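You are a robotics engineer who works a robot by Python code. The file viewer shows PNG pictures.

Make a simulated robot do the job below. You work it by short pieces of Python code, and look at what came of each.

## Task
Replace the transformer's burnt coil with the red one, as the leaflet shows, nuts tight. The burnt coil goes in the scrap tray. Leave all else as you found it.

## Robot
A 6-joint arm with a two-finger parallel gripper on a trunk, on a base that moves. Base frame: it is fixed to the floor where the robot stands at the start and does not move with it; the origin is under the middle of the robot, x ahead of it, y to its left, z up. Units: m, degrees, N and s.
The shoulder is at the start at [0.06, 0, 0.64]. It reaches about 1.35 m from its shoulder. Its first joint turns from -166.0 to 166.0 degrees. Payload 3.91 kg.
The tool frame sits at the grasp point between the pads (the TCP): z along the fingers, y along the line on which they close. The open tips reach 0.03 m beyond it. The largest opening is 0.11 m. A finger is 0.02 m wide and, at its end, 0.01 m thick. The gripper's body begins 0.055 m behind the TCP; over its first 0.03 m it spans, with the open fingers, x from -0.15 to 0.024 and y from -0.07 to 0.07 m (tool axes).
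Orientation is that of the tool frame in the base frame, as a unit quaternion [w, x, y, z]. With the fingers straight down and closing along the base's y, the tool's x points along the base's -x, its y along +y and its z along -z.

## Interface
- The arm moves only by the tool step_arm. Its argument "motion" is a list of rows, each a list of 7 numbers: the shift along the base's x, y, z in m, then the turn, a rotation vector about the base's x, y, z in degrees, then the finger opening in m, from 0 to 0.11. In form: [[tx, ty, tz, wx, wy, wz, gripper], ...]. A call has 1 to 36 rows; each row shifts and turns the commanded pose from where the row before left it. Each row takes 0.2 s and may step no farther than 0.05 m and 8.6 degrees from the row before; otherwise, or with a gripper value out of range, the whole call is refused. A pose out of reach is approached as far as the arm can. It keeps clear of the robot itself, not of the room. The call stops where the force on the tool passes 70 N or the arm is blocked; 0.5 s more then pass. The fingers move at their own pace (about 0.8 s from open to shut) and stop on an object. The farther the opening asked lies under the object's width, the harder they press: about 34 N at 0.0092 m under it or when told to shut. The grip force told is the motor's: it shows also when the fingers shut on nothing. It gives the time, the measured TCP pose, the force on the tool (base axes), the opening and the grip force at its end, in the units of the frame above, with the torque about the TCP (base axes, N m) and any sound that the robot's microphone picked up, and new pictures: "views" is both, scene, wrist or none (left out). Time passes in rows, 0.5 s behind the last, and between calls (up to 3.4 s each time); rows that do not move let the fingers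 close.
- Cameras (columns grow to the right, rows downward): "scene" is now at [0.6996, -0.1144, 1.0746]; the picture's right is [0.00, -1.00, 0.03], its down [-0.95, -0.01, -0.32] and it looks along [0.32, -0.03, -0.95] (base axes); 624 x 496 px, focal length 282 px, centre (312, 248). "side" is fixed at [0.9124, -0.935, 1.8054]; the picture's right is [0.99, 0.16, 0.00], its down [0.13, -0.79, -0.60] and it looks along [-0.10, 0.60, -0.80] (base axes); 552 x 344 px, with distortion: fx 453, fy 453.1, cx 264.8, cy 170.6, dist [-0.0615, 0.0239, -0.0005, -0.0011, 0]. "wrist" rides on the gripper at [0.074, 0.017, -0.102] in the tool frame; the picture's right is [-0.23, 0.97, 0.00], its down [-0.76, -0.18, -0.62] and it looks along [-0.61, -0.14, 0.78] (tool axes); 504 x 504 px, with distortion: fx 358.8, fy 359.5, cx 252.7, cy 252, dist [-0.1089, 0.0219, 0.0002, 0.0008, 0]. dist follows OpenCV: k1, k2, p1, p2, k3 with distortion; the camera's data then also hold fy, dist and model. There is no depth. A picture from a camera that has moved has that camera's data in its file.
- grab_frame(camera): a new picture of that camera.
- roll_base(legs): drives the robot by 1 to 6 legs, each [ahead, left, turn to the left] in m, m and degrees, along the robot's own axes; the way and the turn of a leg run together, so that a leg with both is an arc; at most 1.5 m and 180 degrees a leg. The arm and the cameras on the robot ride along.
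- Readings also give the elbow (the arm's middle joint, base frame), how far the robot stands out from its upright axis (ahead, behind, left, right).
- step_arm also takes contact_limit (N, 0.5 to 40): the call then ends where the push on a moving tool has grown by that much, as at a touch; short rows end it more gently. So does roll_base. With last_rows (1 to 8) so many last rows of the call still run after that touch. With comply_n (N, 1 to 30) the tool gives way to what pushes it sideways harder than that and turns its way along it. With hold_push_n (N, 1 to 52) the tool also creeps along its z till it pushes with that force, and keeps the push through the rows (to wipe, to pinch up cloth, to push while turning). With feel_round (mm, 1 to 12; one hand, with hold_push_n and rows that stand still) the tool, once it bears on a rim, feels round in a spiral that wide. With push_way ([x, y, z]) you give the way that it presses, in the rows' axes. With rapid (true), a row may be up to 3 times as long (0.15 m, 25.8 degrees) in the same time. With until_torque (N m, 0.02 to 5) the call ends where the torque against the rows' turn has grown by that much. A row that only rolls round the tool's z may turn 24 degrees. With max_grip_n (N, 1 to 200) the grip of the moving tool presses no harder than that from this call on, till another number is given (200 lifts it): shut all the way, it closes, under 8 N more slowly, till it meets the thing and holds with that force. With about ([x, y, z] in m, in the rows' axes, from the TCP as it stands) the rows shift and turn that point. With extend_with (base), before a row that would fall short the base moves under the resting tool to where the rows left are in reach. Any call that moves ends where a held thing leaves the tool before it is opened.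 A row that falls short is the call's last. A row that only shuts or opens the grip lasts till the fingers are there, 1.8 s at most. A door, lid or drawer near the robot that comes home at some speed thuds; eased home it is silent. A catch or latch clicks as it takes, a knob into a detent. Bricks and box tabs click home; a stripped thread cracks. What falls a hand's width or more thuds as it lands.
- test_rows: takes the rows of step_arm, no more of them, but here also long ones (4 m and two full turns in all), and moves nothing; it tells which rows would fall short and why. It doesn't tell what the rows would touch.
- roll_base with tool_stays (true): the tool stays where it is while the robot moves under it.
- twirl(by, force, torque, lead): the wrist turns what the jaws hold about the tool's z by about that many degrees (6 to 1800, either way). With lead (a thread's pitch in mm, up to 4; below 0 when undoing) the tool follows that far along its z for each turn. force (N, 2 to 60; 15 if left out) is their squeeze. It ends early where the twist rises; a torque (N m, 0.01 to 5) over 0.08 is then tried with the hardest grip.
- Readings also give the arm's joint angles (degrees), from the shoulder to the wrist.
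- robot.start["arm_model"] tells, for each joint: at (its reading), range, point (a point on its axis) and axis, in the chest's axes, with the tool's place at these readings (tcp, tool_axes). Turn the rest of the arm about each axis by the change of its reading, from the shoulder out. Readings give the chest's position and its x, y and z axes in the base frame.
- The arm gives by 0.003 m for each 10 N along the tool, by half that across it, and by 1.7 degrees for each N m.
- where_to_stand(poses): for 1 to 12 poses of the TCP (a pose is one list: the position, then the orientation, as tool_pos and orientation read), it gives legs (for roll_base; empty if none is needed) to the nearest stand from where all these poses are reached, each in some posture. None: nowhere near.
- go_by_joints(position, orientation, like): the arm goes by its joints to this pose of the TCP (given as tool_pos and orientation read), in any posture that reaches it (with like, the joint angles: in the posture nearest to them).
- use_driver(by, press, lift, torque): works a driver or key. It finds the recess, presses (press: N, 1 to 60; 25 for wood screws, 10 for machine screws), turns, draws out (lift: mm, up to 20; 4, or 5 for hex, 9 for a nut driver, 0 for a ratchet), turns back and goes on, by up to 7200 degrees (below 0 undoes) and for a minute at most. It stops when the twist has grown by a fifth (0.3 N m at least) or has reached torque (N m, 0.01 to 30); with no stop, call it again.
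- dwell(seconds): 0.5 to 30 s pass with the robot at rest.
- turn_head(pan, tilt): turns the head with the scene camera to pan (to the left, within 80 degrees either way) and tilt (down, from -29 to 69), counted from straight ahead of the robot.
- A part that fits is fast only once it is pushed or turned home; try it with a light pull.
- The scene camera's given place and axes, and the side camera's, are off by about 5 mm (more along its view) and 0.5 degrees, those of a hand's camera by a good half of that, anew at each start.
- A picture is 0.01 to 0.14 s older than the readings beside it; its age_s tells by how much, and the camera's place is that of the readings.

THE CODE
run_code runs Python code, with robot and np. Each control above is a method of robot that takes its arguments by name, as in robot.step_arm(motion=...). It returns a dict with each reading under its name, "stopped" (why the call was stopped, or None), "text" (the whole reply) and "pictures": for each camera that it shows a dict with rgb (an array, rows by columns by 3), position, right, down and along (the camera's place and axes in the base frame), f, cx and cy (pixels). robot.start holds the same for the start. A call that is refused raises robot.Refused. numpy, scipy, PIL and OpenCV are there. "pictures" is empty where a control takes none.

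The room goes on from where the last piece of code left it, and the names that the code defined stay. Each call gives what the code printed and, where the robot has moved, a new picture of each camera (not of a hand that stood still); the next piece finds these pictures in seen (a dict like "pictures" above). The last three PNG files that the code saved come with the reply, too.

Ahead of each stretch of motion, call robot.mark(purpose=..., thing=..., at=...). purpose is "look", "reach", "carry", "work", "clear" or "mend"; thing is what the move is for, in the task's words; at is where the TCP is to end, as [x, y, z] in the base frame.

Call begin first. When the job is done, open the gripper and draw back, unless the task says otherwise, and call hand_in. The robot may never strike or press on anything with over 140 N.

Request:
begin()

```text
The code runs in /workdir/runs/start0.
time_s: 0.0
tool_pos: [0.561, -0.1113, 1.0261]
orientation: [-0.001, 0.0, 1.0, 0.0]
ft_force: [-0.1, -0.1, -0.2]
moment: [-0.03, 0.01, 0.0]
finger_gap: 0.1098
finger_force: 0.0
joint angles: [12.6, -8.2, 0.0, 103.1, 0.0, 85.0, -12.6]
elbow: [0.0233, 0.008, 1.2335]
robot x, y, heading: [-0.002, 0.0001, -0.2]
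stands out: [0.713, 0.305, 0.305, 0.305]
chest position: [0.0622, -0.0001, 0.6396]
chest axes: [[1.0, 0.0, -0.0023], [0.0, 1.0, 0.0003], [0.0023, -0.0003, 1.0]]
head pan, tilt: [-2.0, -18.6]
at 0 s; pictures: scene, wrist, side
```

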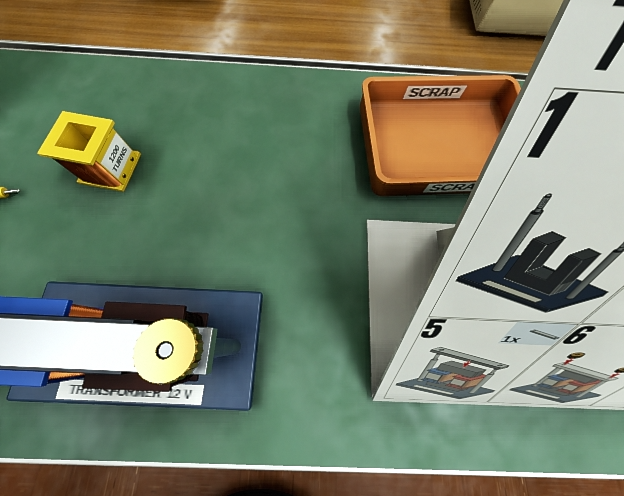

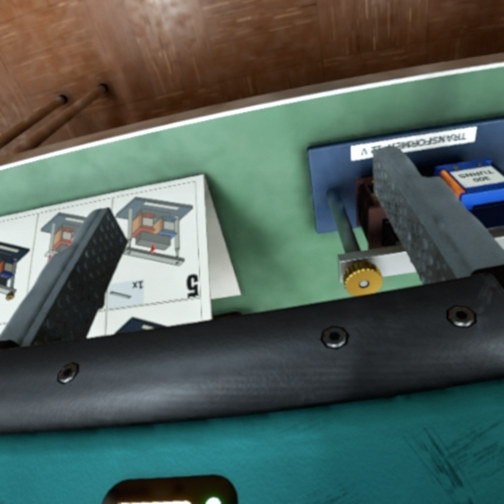

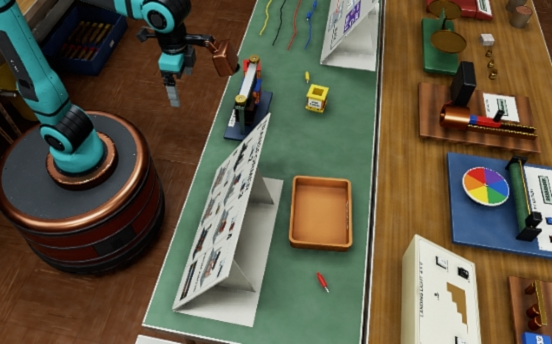

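```python
import numpy as np, cv2
from PIL import Image
s=robot.start
for k,v in s.items():
    if k!='pictures': print(k, v)
for c,p in s['pictures'].items():
    print(c,{k:(v if k!='rgb' else v.shape) for k,v in p.items()})
print([m for m in dir(robot) if not m.startswith('_')])
def save(p,name,box=None,sc=2):
    im=Image.fromarray(p['rgb'] if isinstance(p,dict) else p)
    if box: im=im.crop(box)
    im=im.resize((int(im.width*sc),int(im.height*sc)),Image.LANCZOS); im.save(name)
save(s['pictures']['side'],'a.png',sc=3)
save(s['pictures']['scene'],'b.png',sc=2)
```

```text
stopped None
text time_s: 0.0
tool_pos: [0.561, -0.1113, 1.0261]
orientation: [-0.001, 0.0, 1.0, 0.0]
ft_force: [-0.1, -0.1, -0.2]
moment: [-0.03, 0.01, 0.0]
finger_gap: 0.1098
finger_force: 0.0
joint angles: [12.6, -8.2, 0.0, 103.1, 0.0, 85.0, -12.6]
elbow: [0.0233, 0.008, 1.2335]
robot x, y, heading: [-0.002, 0.0001, -0.2]
stands out: [0.713, 0.305, 0.305, 0.305]
chest position: [0.0622, -0.0001, 0.6396]
chest axes: [[1.0, 0.0, -0.0023], [0.0, 1.0, 0.0003], [0.0023, -0.0003, 1.0]]
head pan, tilt: [-2.0, -18.6]
time_s 0.0
tool_pos [0.561, -0.1113, 1.0261]
orientation [-0.001, 0.0, 1.0, 0.0]
ft_force [-0.1, -0.1, -0.2]
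moment [-0.03, 0.01, 0.0]
finger_gap 0.1098
finger_force 0.0
joint angles [12.6, -8.2, 0.0, 103.1, 0.0, 85.0, -12.6]
elbow [0.0233, 0.008, 1.2335]
robot x, y, heading [-0.002, 0.0001, -0.2]
stands out [0.713, 0.305, 0.305, 0.305]
chest position [0.0622, -0.0001, 0.6396]
chest axes [[1.0, 0.0, -0.0023], [0.0, 1.0, 0.0003], [0.0023, -0.0003, 1.0]]
head pan, tilt [-2.0, -18.6]
arm_model {'at': [12.59, -8.17, 0.0, 103.12, 0.01, 84.98, -12.58], 'range': [[-164.0, 164.0], [-84.0, 118.0], [0.0, 0.0], [2.0, 147.0], [-164.0, 164.0], [-115.0, 115.0], [-172.0, 172.0]], 'point': [[-0.0011, 0.0001, -0.1493], [-0.0015, 0.0002, 0.0007], [-0.0266, 0.0058, 0.1766], [-0.0404, 0.0088, 0.5939], [0.1337, -0.0301, 0.6253], [0.4956, -0.1109, 0.5941], [0.4958, -0.1109, 0.5241]], 'axis': [[0.0023, -0.0003, -1.0], [0.2179, 0.976, 0.0002], [0.0, 0.0, 0.0], [0.2179, 0.976, 0.0002], [0.9725, -0.2171, -0.084], [0.2179, 0.976, 0.0004], [0.0036, -0.0004, -1.0]], 'slides': [False, False, False, False, False, False, False], 'tcp': [0.4963, -0.111, 0.3891], 'tool_axes': [[-1.0, 0.0, -0.0036], [0.0, 1.0, -0.0004], [0.0036, -0.0004, -1.0]]}
scene {'position': array([ 0.6996, -0.1144,  1.0746]), 'right': array([ 0.    , -0.9994,  0.0339]), 'down': array([-0.948 , -0.0108, -0.3181]), 'along': array([ 0.3182, -0.0321, -0.9475]), 'f': 281.5, 'cx': 312.0, 'cy': 248.0, 'age_s': 0.026, 'rgb': (496, 624, 3)}
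wrist {'position': array([ 0.4865, -0.0944,  1.1276]), 'right': array([ 0.2272,  0.9738, -0.0012]), 'down': array([ 0.7619, -0.177 ,  0.6229]), 'along': array([ 0.6064, -0.1426, -0.7823]), 'f': 358.8, 'cx': 252.7, 'cy': 252.0, 'fy': 359.5, 'dist': array([-0.1089,  0.0219,  0.0002,  0.0008,  0.    ]), 'model': 'radial', 'age_s': 0.037, 'rgb': (504, 504, 3)}
side {'position': array([ 0.9124, -0.935 ,  1.8054]), 'right': array([0.9875, 0.1574, 0.    ]), 'down': array([ 0.1253, -0.7864, -0.6049]), 'along': array([-0.0952,  0.5974, -0.7963]), 'f': 453.0, 'cx': 264.8, 'cy': 170.6, 'fy': 453.1, 'dist': array([-0.0615,  0.0239, -0.0005, -0.0011,  0.    ]), 'model': 'radial', 'age_s': 0.099, 'rgb': (344, 552, 3)}
['Refused', 'start']
at 0 s; pictures: a.png, b.png
```

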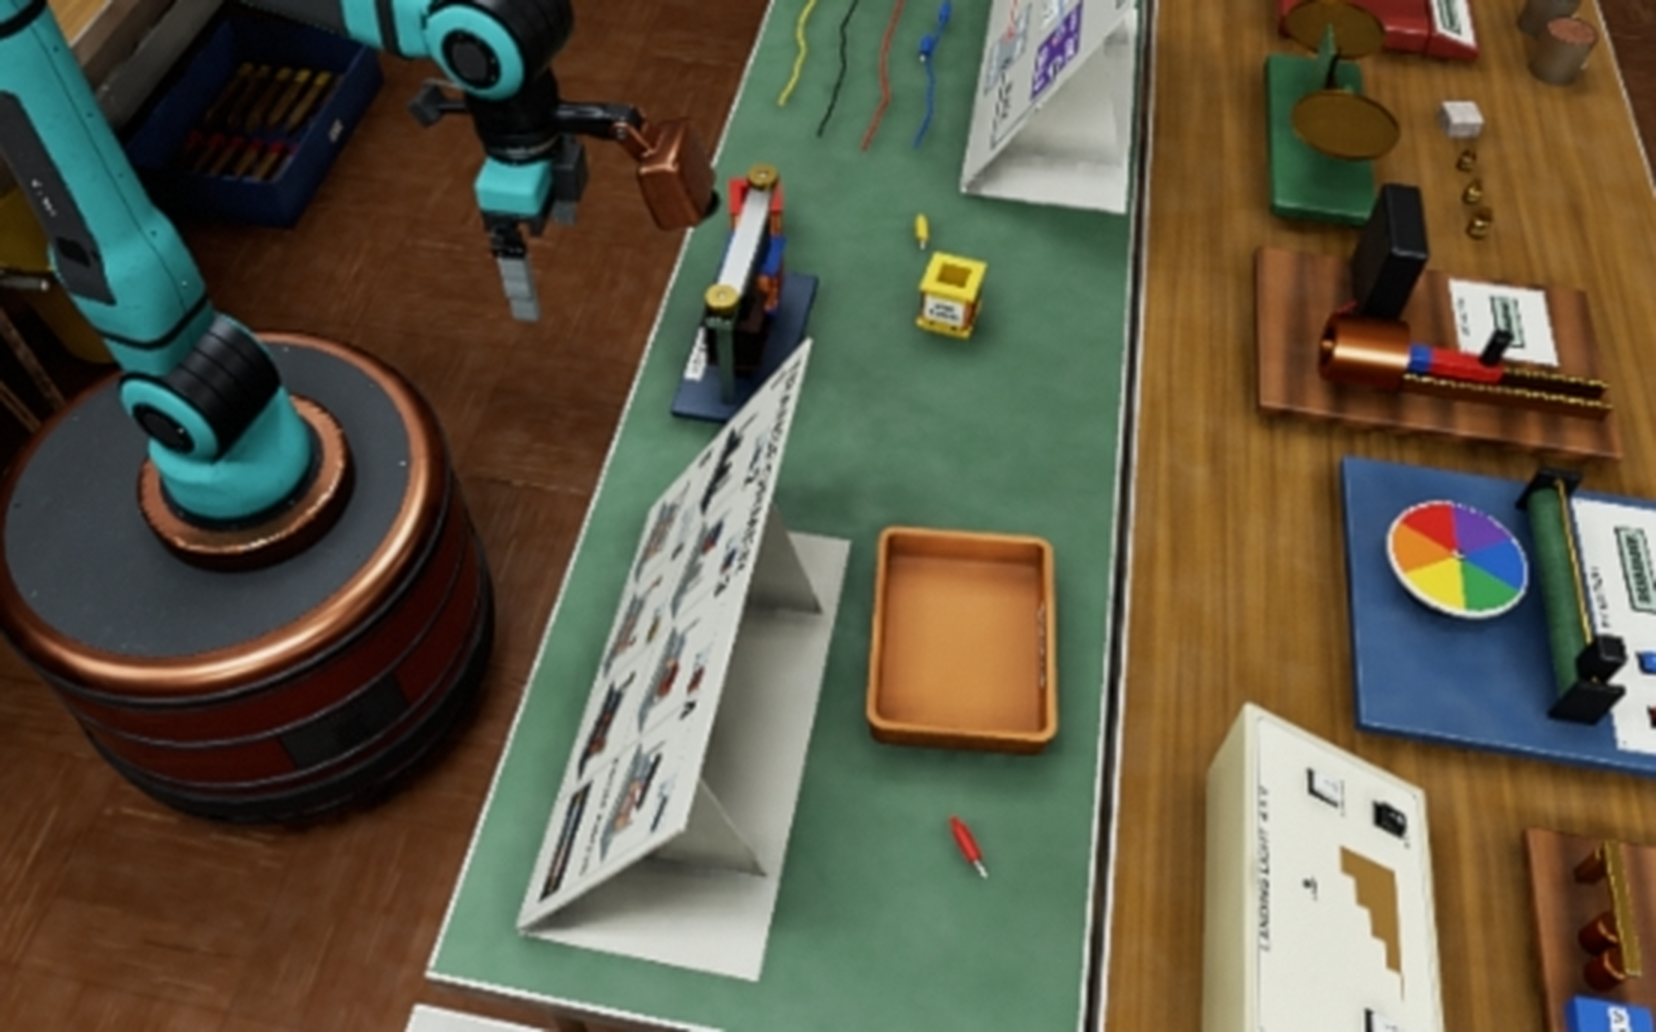

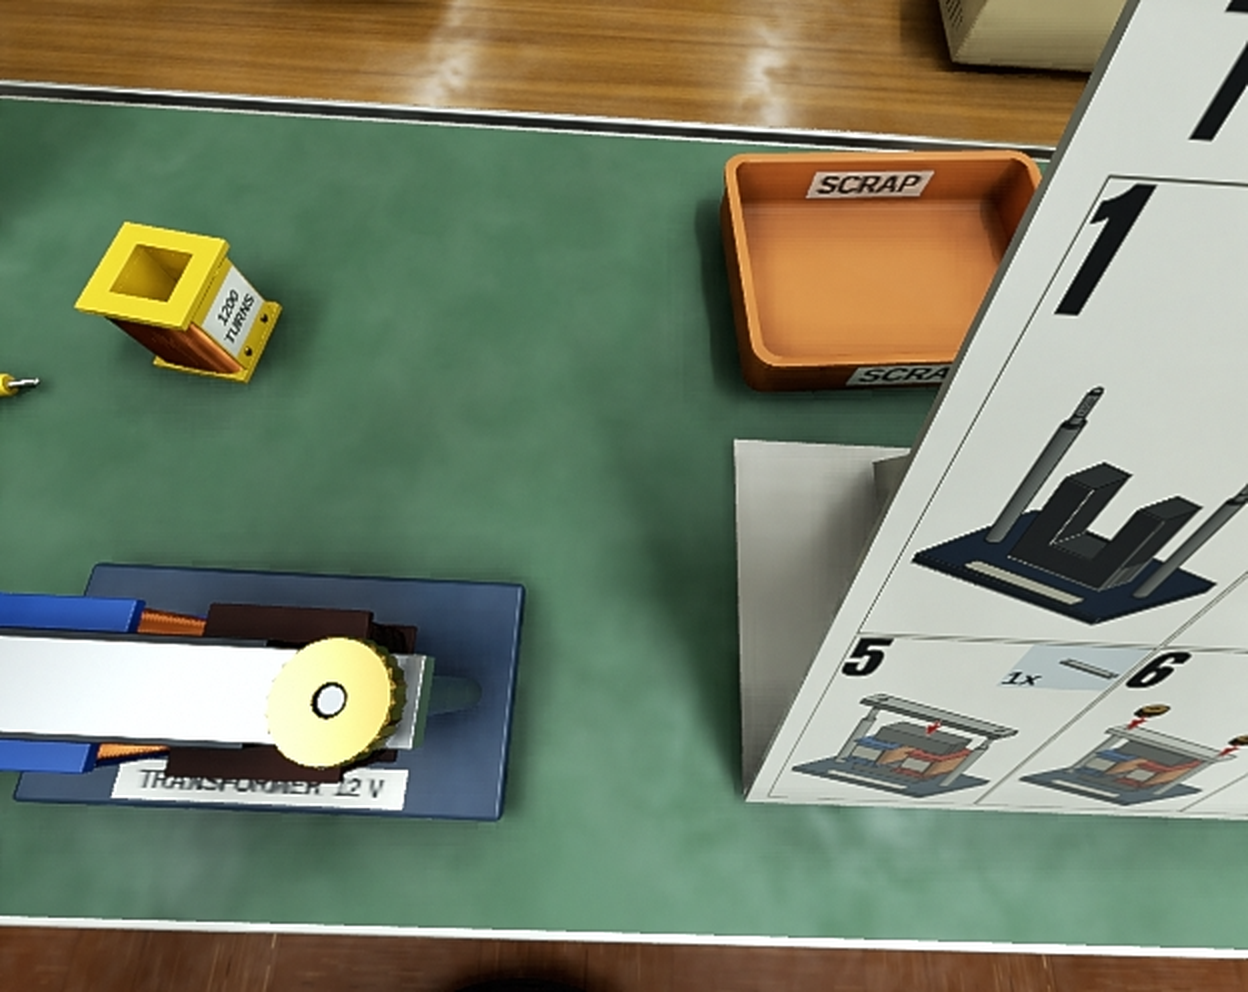

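```python
from scipy.spatial.transform import Rotation as Rot
def ray(p,u,v):
    K=np.array([[p['f'],0,p['cx']],[0,p.get('fy',p['f']),p['cy']],[0,0,1.]])
    d=np.array(p.get('dist',np.zeros(5)),float)
    x,y=cv2.undistortPointsIter(np.array([[[u,v]]],float),K,d,None,None,(3,100,1e-9))[0,0]
    r=x*np.array(p['right'])+y*np.array(p['down'])+np.array(p['along'])
    return np.array(p['position'],float), r/np.linalg.norm(r)
def onz(p,u,v,z):
    o,r=ray(p,u,v); return o+r*(z-o[2])/r[2]
def proj(p,X):
    X=np.atleast_2d(np.array(X,float))
    K=np.array([[p['f'],0,p['cx']],[0,p.get('fy',p['f']),p['cy']],[0,0,1.]])
    d=np.array(p.get('dist',np.zeros(5)),float)
    Rm=np.array([p['right'],p['down'],p['along']])
    Xc=(X-np.array(p['position']))@Rm.T
    return cv2.projectPoints(Xc,np.zeros(3),np.zeros(3),K,d)[0].reshape(-1,2).squeeze()
def tri(*obs):
    A=np.zeros((3,3));b=np.zeros(3);rs=[]
    for p,u,v in obs:
        o,r=ray(p,u,v);M=np.eye(3)-np.outer(r,r);A+=M;b+=M@o;rs.append((o,M))
    X=np.linalg.solve(A,b)
    return X.round(4),[round(float(np.linalg.norm(M@(X-o))),4) for o,M in rs]
np.set_printoptions(suppress=True,precision=4)
S0,W0,D0=[s['pictures'][k] for k in('scene','wrist','side')]
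print('nut',tri((S0,164.5,350),(W0,364,284),(D0,240.3,98.5)))
print('base corner near right',tri((S0,250,409),(W0,308,148),(D0,224,137)))
print('leaflet bottom left',tri((S0,373,400),(W0,204,175)))
print('leaflet foot back',tri((S0,367.5,220),(D0,283,180)))
robot.mark(purpose='look',thing='leaflet',at=s['tool_pos'])
r=robot.turn_head(pan=-48,tilt=-5)
print(r['text'])
S1=r['pictures']['scene']; print({k:v for k,v in S1.items() if k!='rgb'})
save(S1,'a.png',sc=2.5)
```

```text
nut (array([ 0.6977, -0.0486,  0.9284]), [0.0015, 0.0067, 0.0074])
base corner near right (array([ 0.643 , -0.0676,  0.7817]), [0.0011, 0.0075, 0.0083])
leaflet bottom left (array([ 0.6465, -0.1855,  0.7705]), [0.0014, 0.0014])
leaflet foot back (array([ 0.841 , -0.1883,  0.773 ]), [0.0047, 0.0047])
time_s: 1.5
tool_pos: [0.5611, -0.1116, 1.026]
orientation: [-0.001, 0.0, 1.0, 0.0]
ft_force: [-0.3, -0.4, -0.4]
moment: [0.01, 0.01, 0.02]
finger_gap: 0.1098
finger_force: 0.2
joint angles: [12.6, -8.1, 0.0, 103.1, 0.0, 85.0, -12.6]
elbow: [0.0239, 0.0078, 1.234]
robot x, y, heading: [-0.002, 0.0001, -0.2]
stands out: [0.695, 0.305, 0.305, 0.305]
chest position: [0.0622, -0.0001, 0.6396]
chest axes: [[1.0, 0.0, -0.0023], [0.0, 1.0, 0.0003], [0.0023, -0.0003, 1.0]]
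head pan, tilt: [-47.9, -5.0]
{'position': array([ 0.6793, -0.1795,  1.094 ]), 'right': array([ 0.0014, -0.6709,  0.7416]), 'down': array([-0.9963, -0.0648, -0.0567]), 'along': array([ 0.0861, -0.7388, -0.6685]), 'f': 281.5, 'cx': 312.0, 'cy': 248.0, 'age_s': 0.031}
at 2 s; pictures: scene, wrist, side, a.png
```

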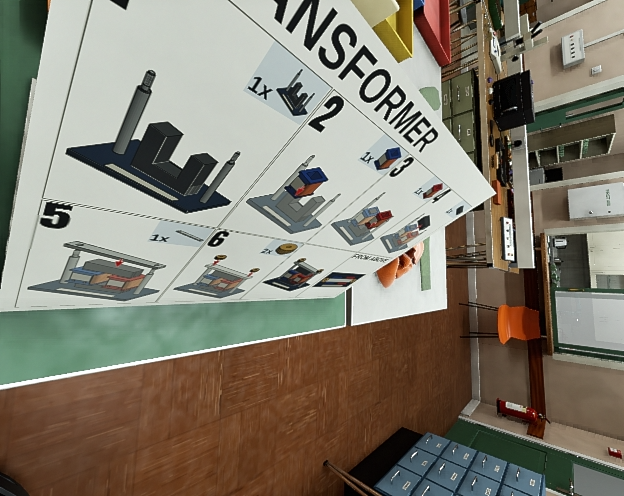

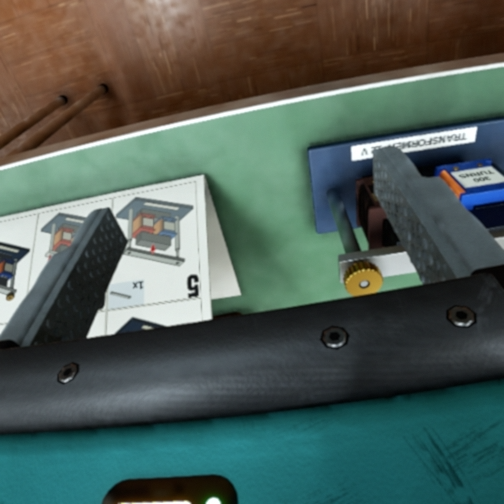

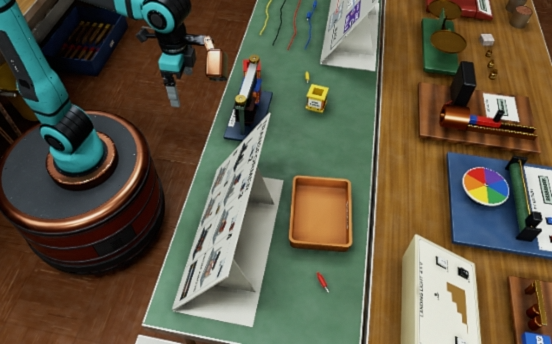

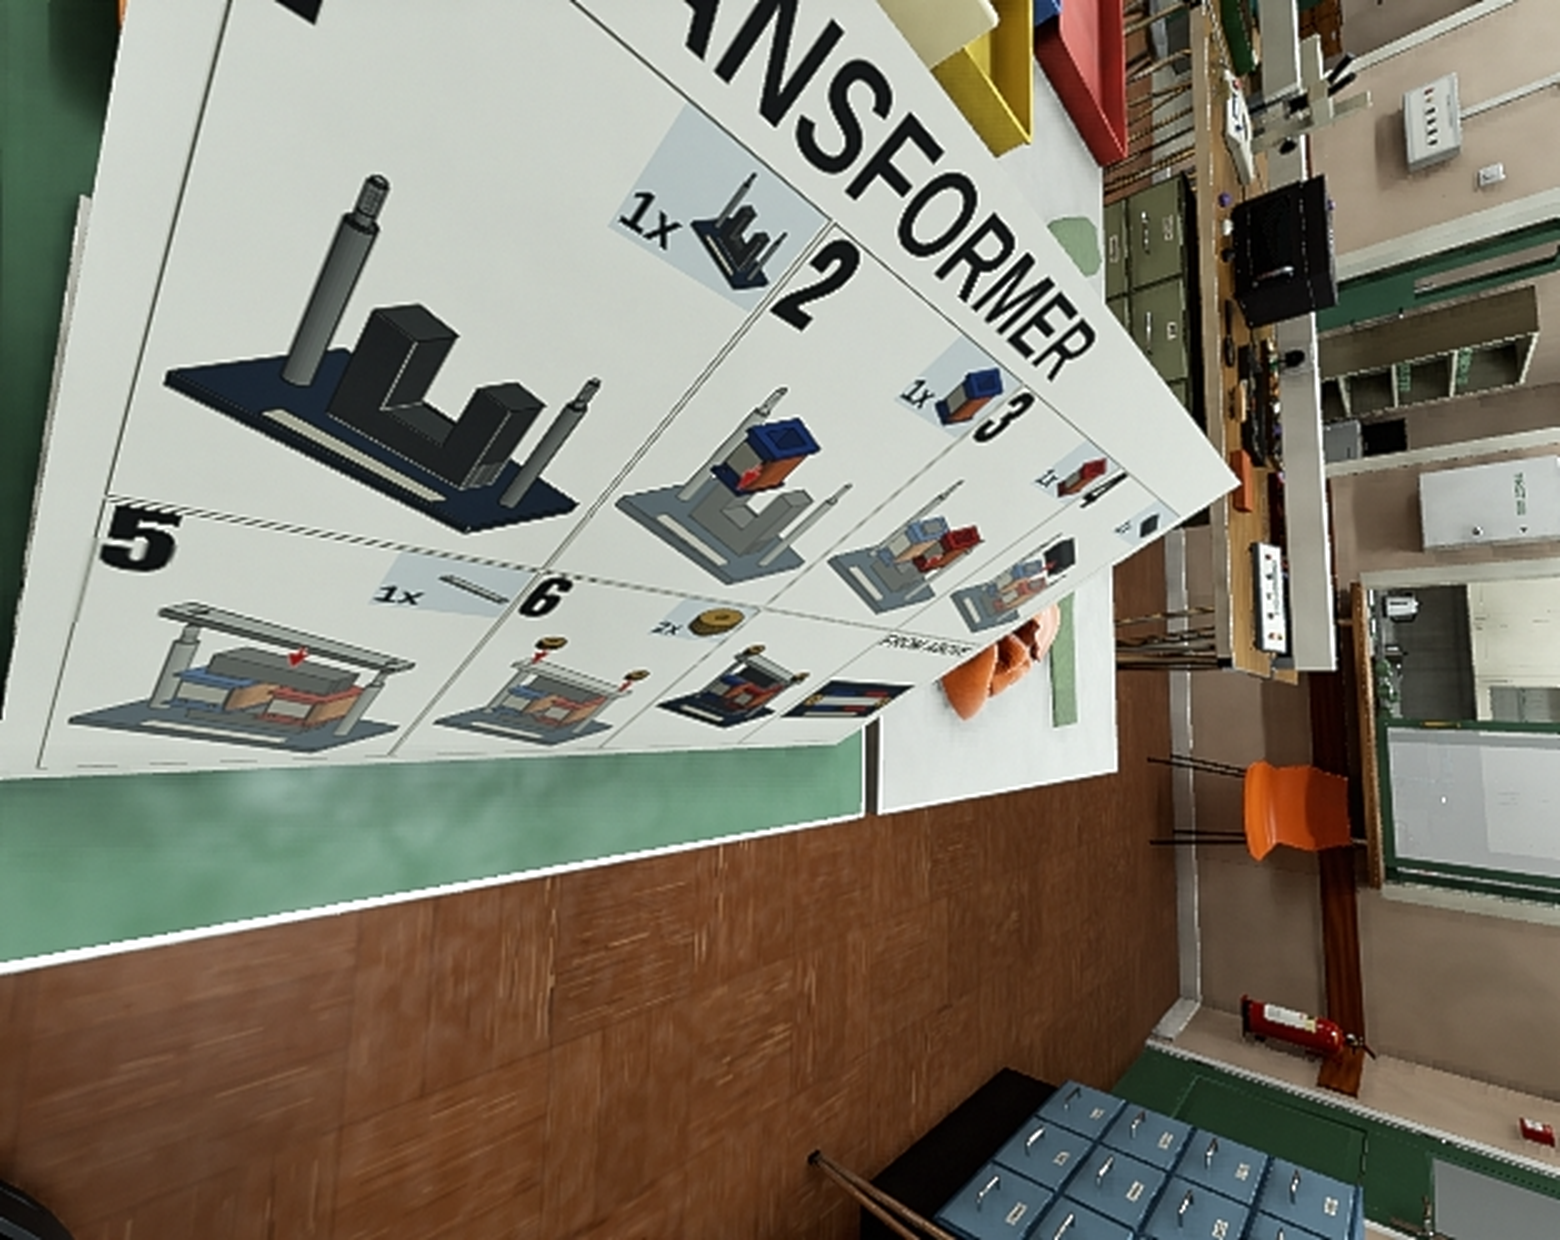

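```python
print('TR',tri((S1,1240/2.5,484/2.5),(D0,683/3,832/3)))
print('BR',tri((S1,838/2.5,742/2.5),(D0,519/3,930/3)))
BL=np.array([0.6465,-0.1855,0.772])
TR=tri((S1,1240/2.5,484/2.5),(D0,683/3,832/3))[0];BR=tri((S1,838/2.5,742/2.5),(D0,519/3,930/3))[0]
ex=BR-BL;ey=TR-BR;print(np.linalg.norm(ex),np.linalg.norm(ey),BL+ey)
def avg(cam,n=6):
    ps=[robot.grab_frame(camera=cam)['pictures'][cam] for i in range(n)]
    p=dict(ps[-1]);p['rgb']=np.mean([q['rgb'].astype(float) for q in ps],0).round().astype(np.uint8);return p
def rect(p,O,ex,ey,w,h):
    uu,vv=np.meshgrid((np.arange(w)+.5)/w,(np.arange(h)+.5)/h)
    X=O+uu[...,None]*ex+vv[...,None]*ey
    Rm=np.array([p['right'],p['down'],p['along']])
    Xc=(X-np.array(p['position']))@Rm.T
    x=Xc[...,0]/Xc[...,2];y=Xc[...,1]/Xc[...,2];r2=x*x+y*y
    k1,k2,p1,p2,k3=p.get('dist',np.zeros(5));g=1+k1*r2+k2*r2**2+k3*r2**3
    xd=x*g+2*p1*x*y+p2*(r2+2*x*x);yd=y*g+p1*(r2+2*y*y)+2*p2*x*y
    return cv2.remap(p['rgb'],(xd*p['f']+p['cx']).astype('f4'),(yd*p.get('fy',p['f'])+p['cy']).astype('f4'),cv2.INTER_CUBIC)
S1=avg('scene');D1=avg('side',8)
Image.fromarray(rect(S1,BL+ey*1.03-0.02*ex,ex*1.06,-ey*1.08,1800,1050)).save('a.png')
save(D1,'b.png',box=(200,30,350,160),sc=8)
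```

```text
TR (array([ 0.7867, -0.6072,  1.0302]), [0.0047, 0.0047])
BR (array([ 0.6379, -0.5976,  0.7725]), [0.0037, 0.0037])
0.41219002899148355 0.2977295584922666 [ 0.7953 -0.1951  1.0297]
at 2 s; pictures: a.png, b.png
```

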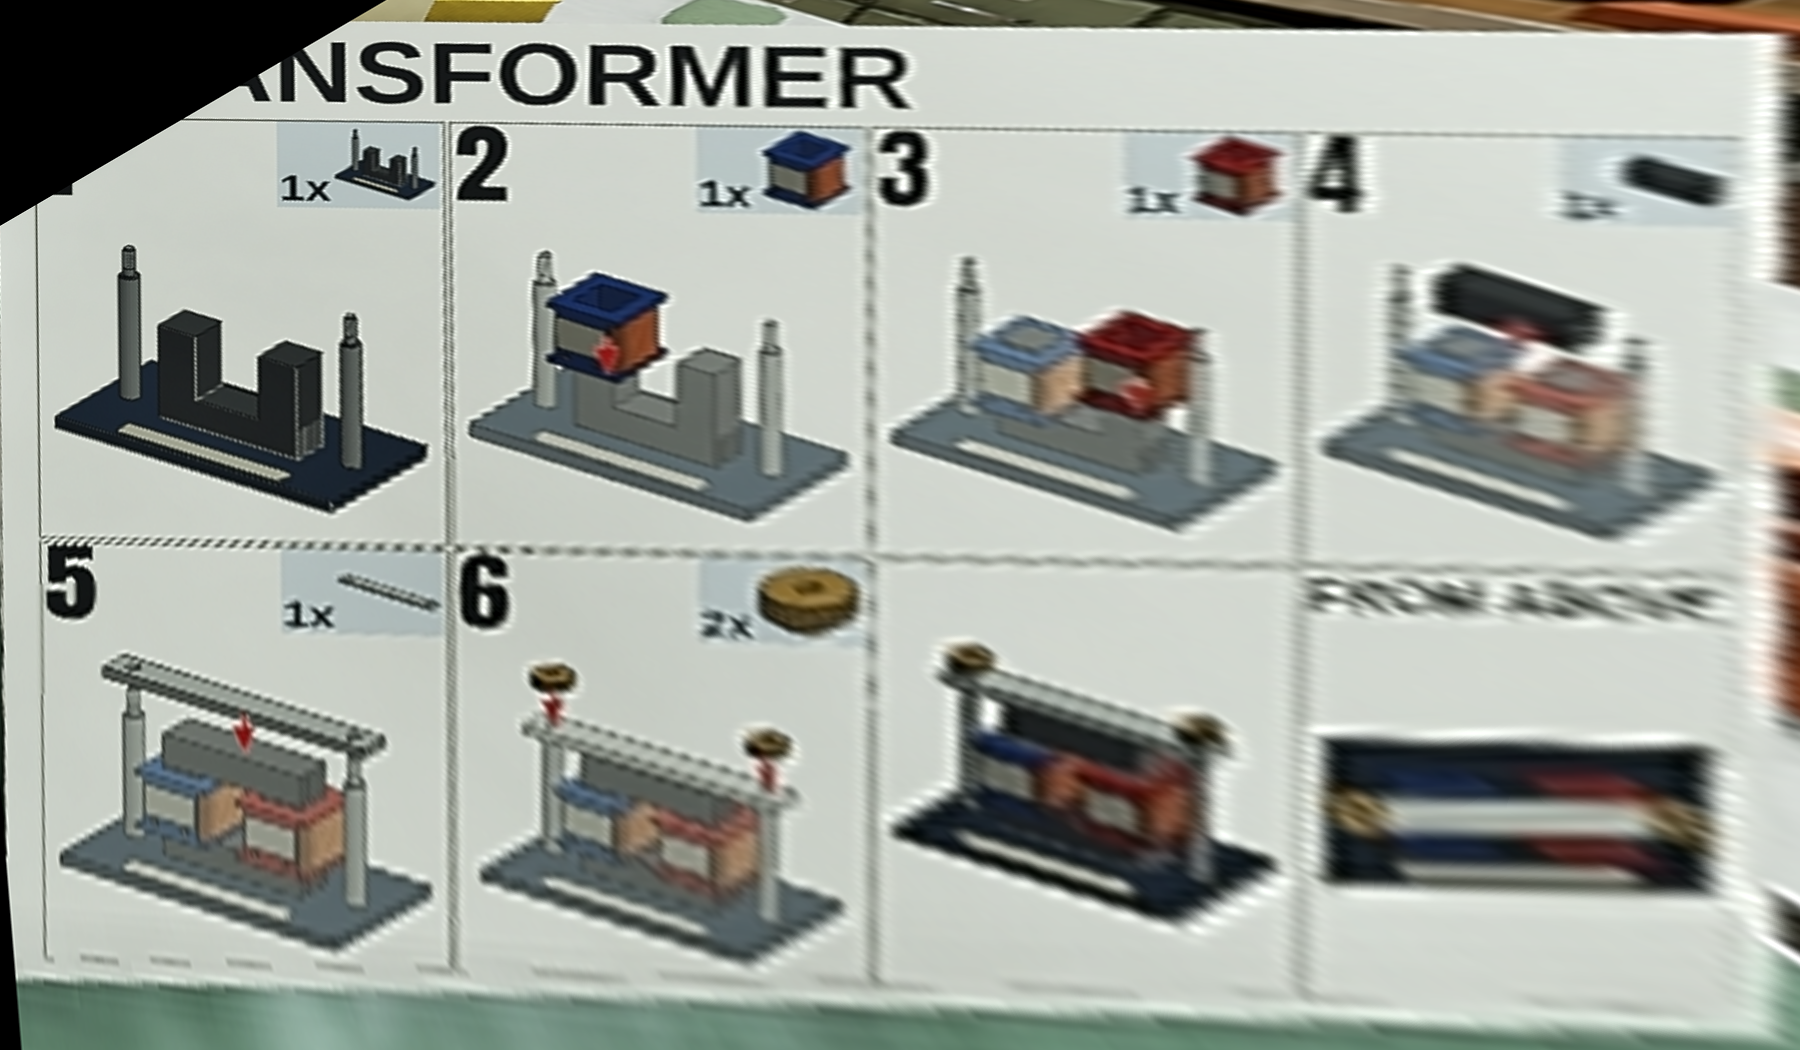

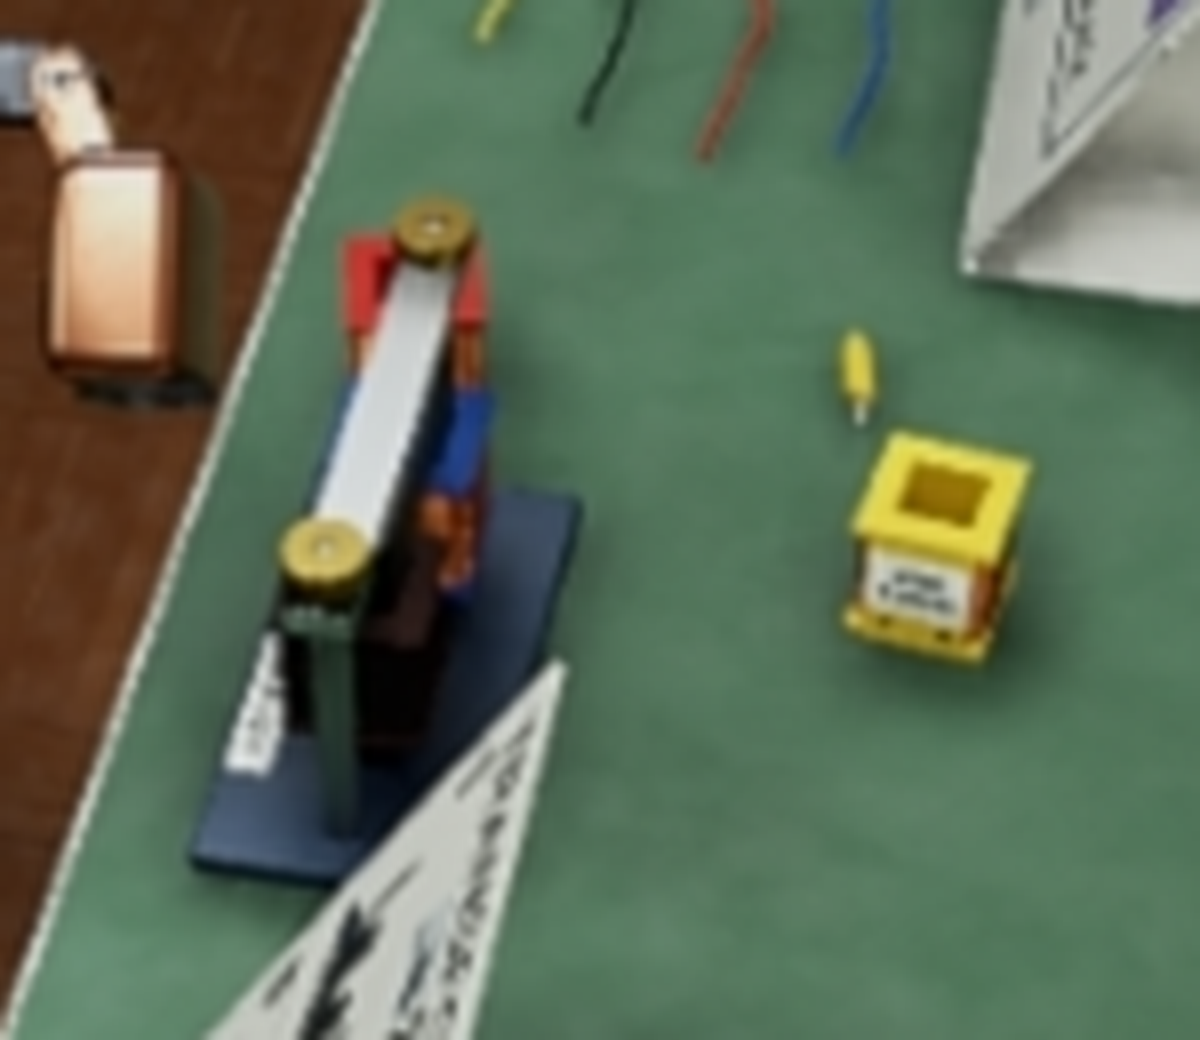

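```python
robot.mark(purpose='look',thing='red coil and transformer',at=s['tool_pos'])
r=robot.turn_head(pan=35,tilt=0)
print(r['text'])
S2=avg('scene'); print({k:v for k,v in S2.items() if k!='rgb'})
save(S2,'a.png',sc=2.5)
```

```text
time_s: 3.5
tool_pos: [0.5611, -0.1116, 1.026]
orientation: [-0.001, 0.0, 1.0, 0.0]
ft_force: [-0.1, -0.6, 1.1]
moment: [-0.03, -0.02, 0.0]
finger_gap: 0.1098
finger_force: 0.1
joint angles: [12.6, -8.1, 0.0, 103.1, 0.0, 85.0, -12.6]
elbow: [0.0239, 0.0078, 1.234]
robot x, y, heading: [-0.002, 0.0001, -0.2]
stands out: [0.688, 0.305, 0.305, 0.305]
chest position: [0.0622, -0.0001, 0.6396]
chest axes: [[1.0, 0.0, -0.0023], [0.0, 1.0, 0.0003], [0.0023, -0.0003, 1.0]]
head pan, tilt: [35.0, -0.1]
{'position': array([ 0.6712, -0.0584,  1.0785]), 'right': array([-0.0011, -0.8191, -0.5737]), 'down': array([-1.    ,  0.0006,  0.0012]), 'along': array([-0.0006,  0.5737, -0.8191]), 'f': 281.5, 'cx': 312.0, 'cy': 248.0, 'age_s': 0.032}
at 4 s; pictures: scene, wrist, side, a.png
```

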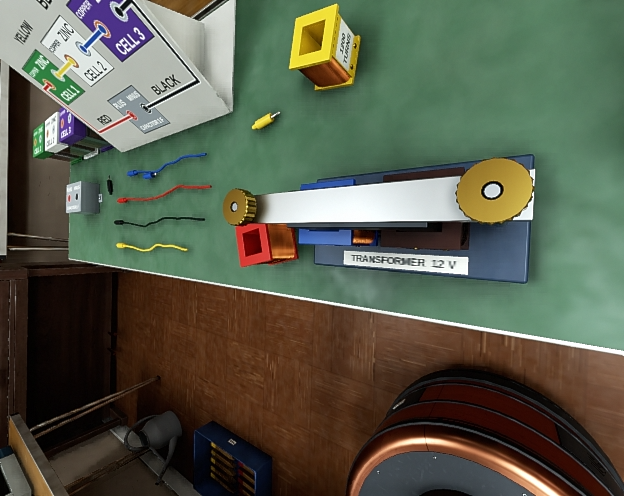

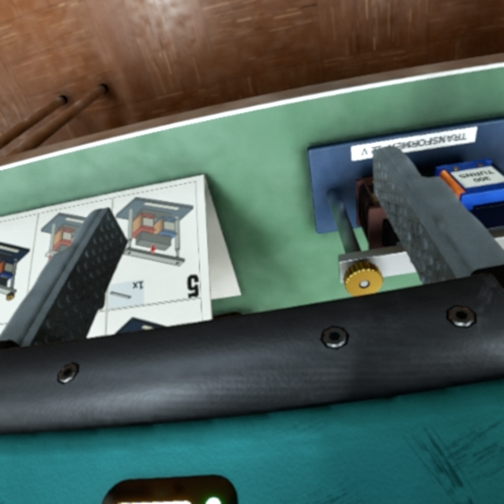

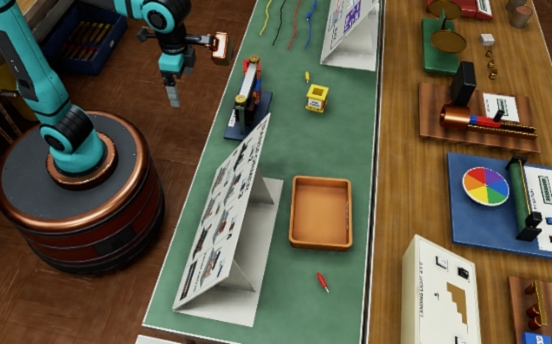

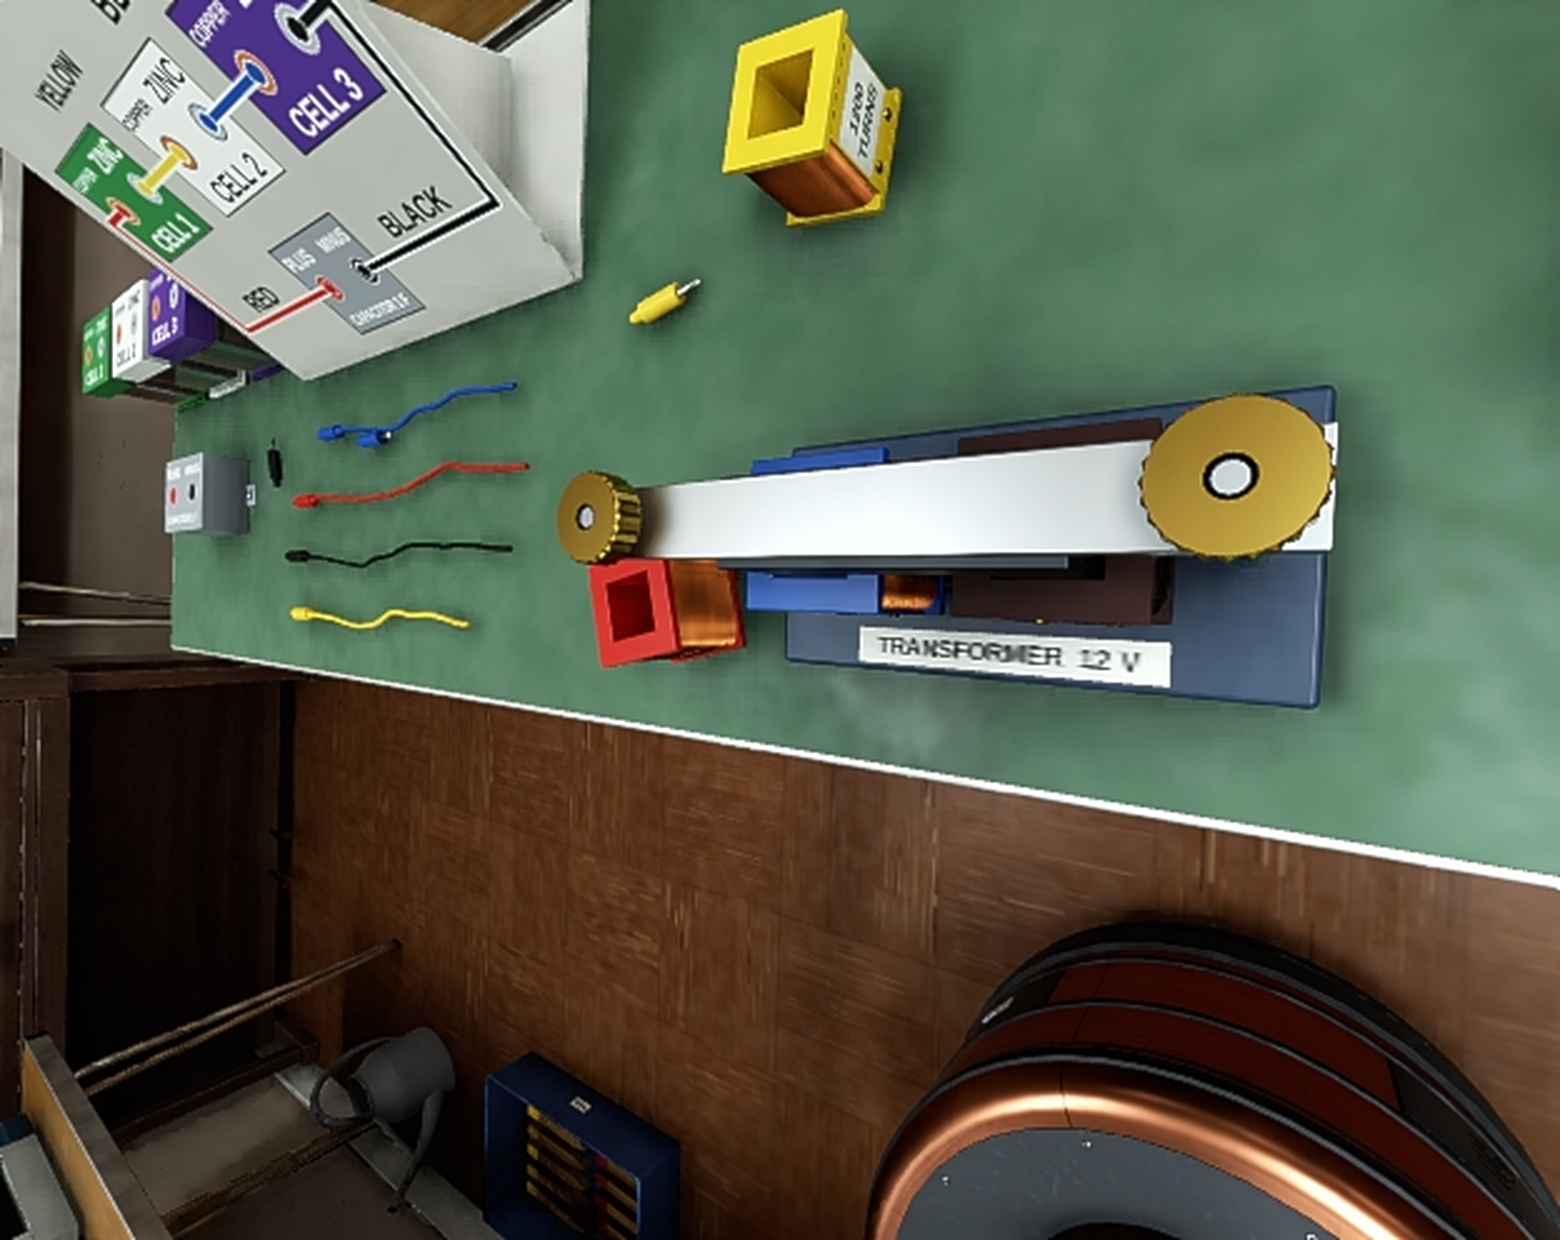

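```python
from PIL import ImageDraw
def zoom(p,name,box,sc=6,pts=None,grid=10,gamma=1.0,lines=None):
    a=p['rgb']
    if gamma!=1: a=(255*(a/255.)**gamma).astype(np.uint8)
    im=Image.fromarray(a).crop(box);im=im.resize((im.width*sc,im.height*sc),Image.BICUBIC)
    d=ImageDraw.Draw(im)
    f=lambda u,v:((u-box[0]+.5)*sc,(v-box[1]+.5)*sc)
    if grid:
        for u in range(-(-box[0]//grid)*grid,box[2],grid):
            x=f(u,0)[0];d.line([(x,0),(x,8)],fill=(255,255,0));d.text((x+2,8),str(u),fill=(255,255,0))
        for v in range(-(-box[1]//grid)*grid,box[3],grid):
            y=f(0,v)[1];d.line([(0,y),(8,y)],fill=(255,255,0));d.text((10,y-5),str(v),fill=(255,255,0))
    if pts is not None:
        for u,v in np.atleast_2d(pts):
            x,y=f(u,v);d.ellipse([x-2,y-2,x+2,y+2],fill=(255,0,255))
    if lines is not None:
        for L in lines: d.line([f(*q) for q in L],fill=(0,255,255))
    im.save(name)
W1=avg('wrist')
zoom(S2,'a.png',(210,165,390,285),8,gamma=.7)
zoom(S2,'b.png',(370,140,550,295),8,gamma=.7)
zoom(W1,'c.png',(294,110,504,310),6,gamma=.7)
```

```text
at 4 s; pictures: a.png, b.png, c.png
```

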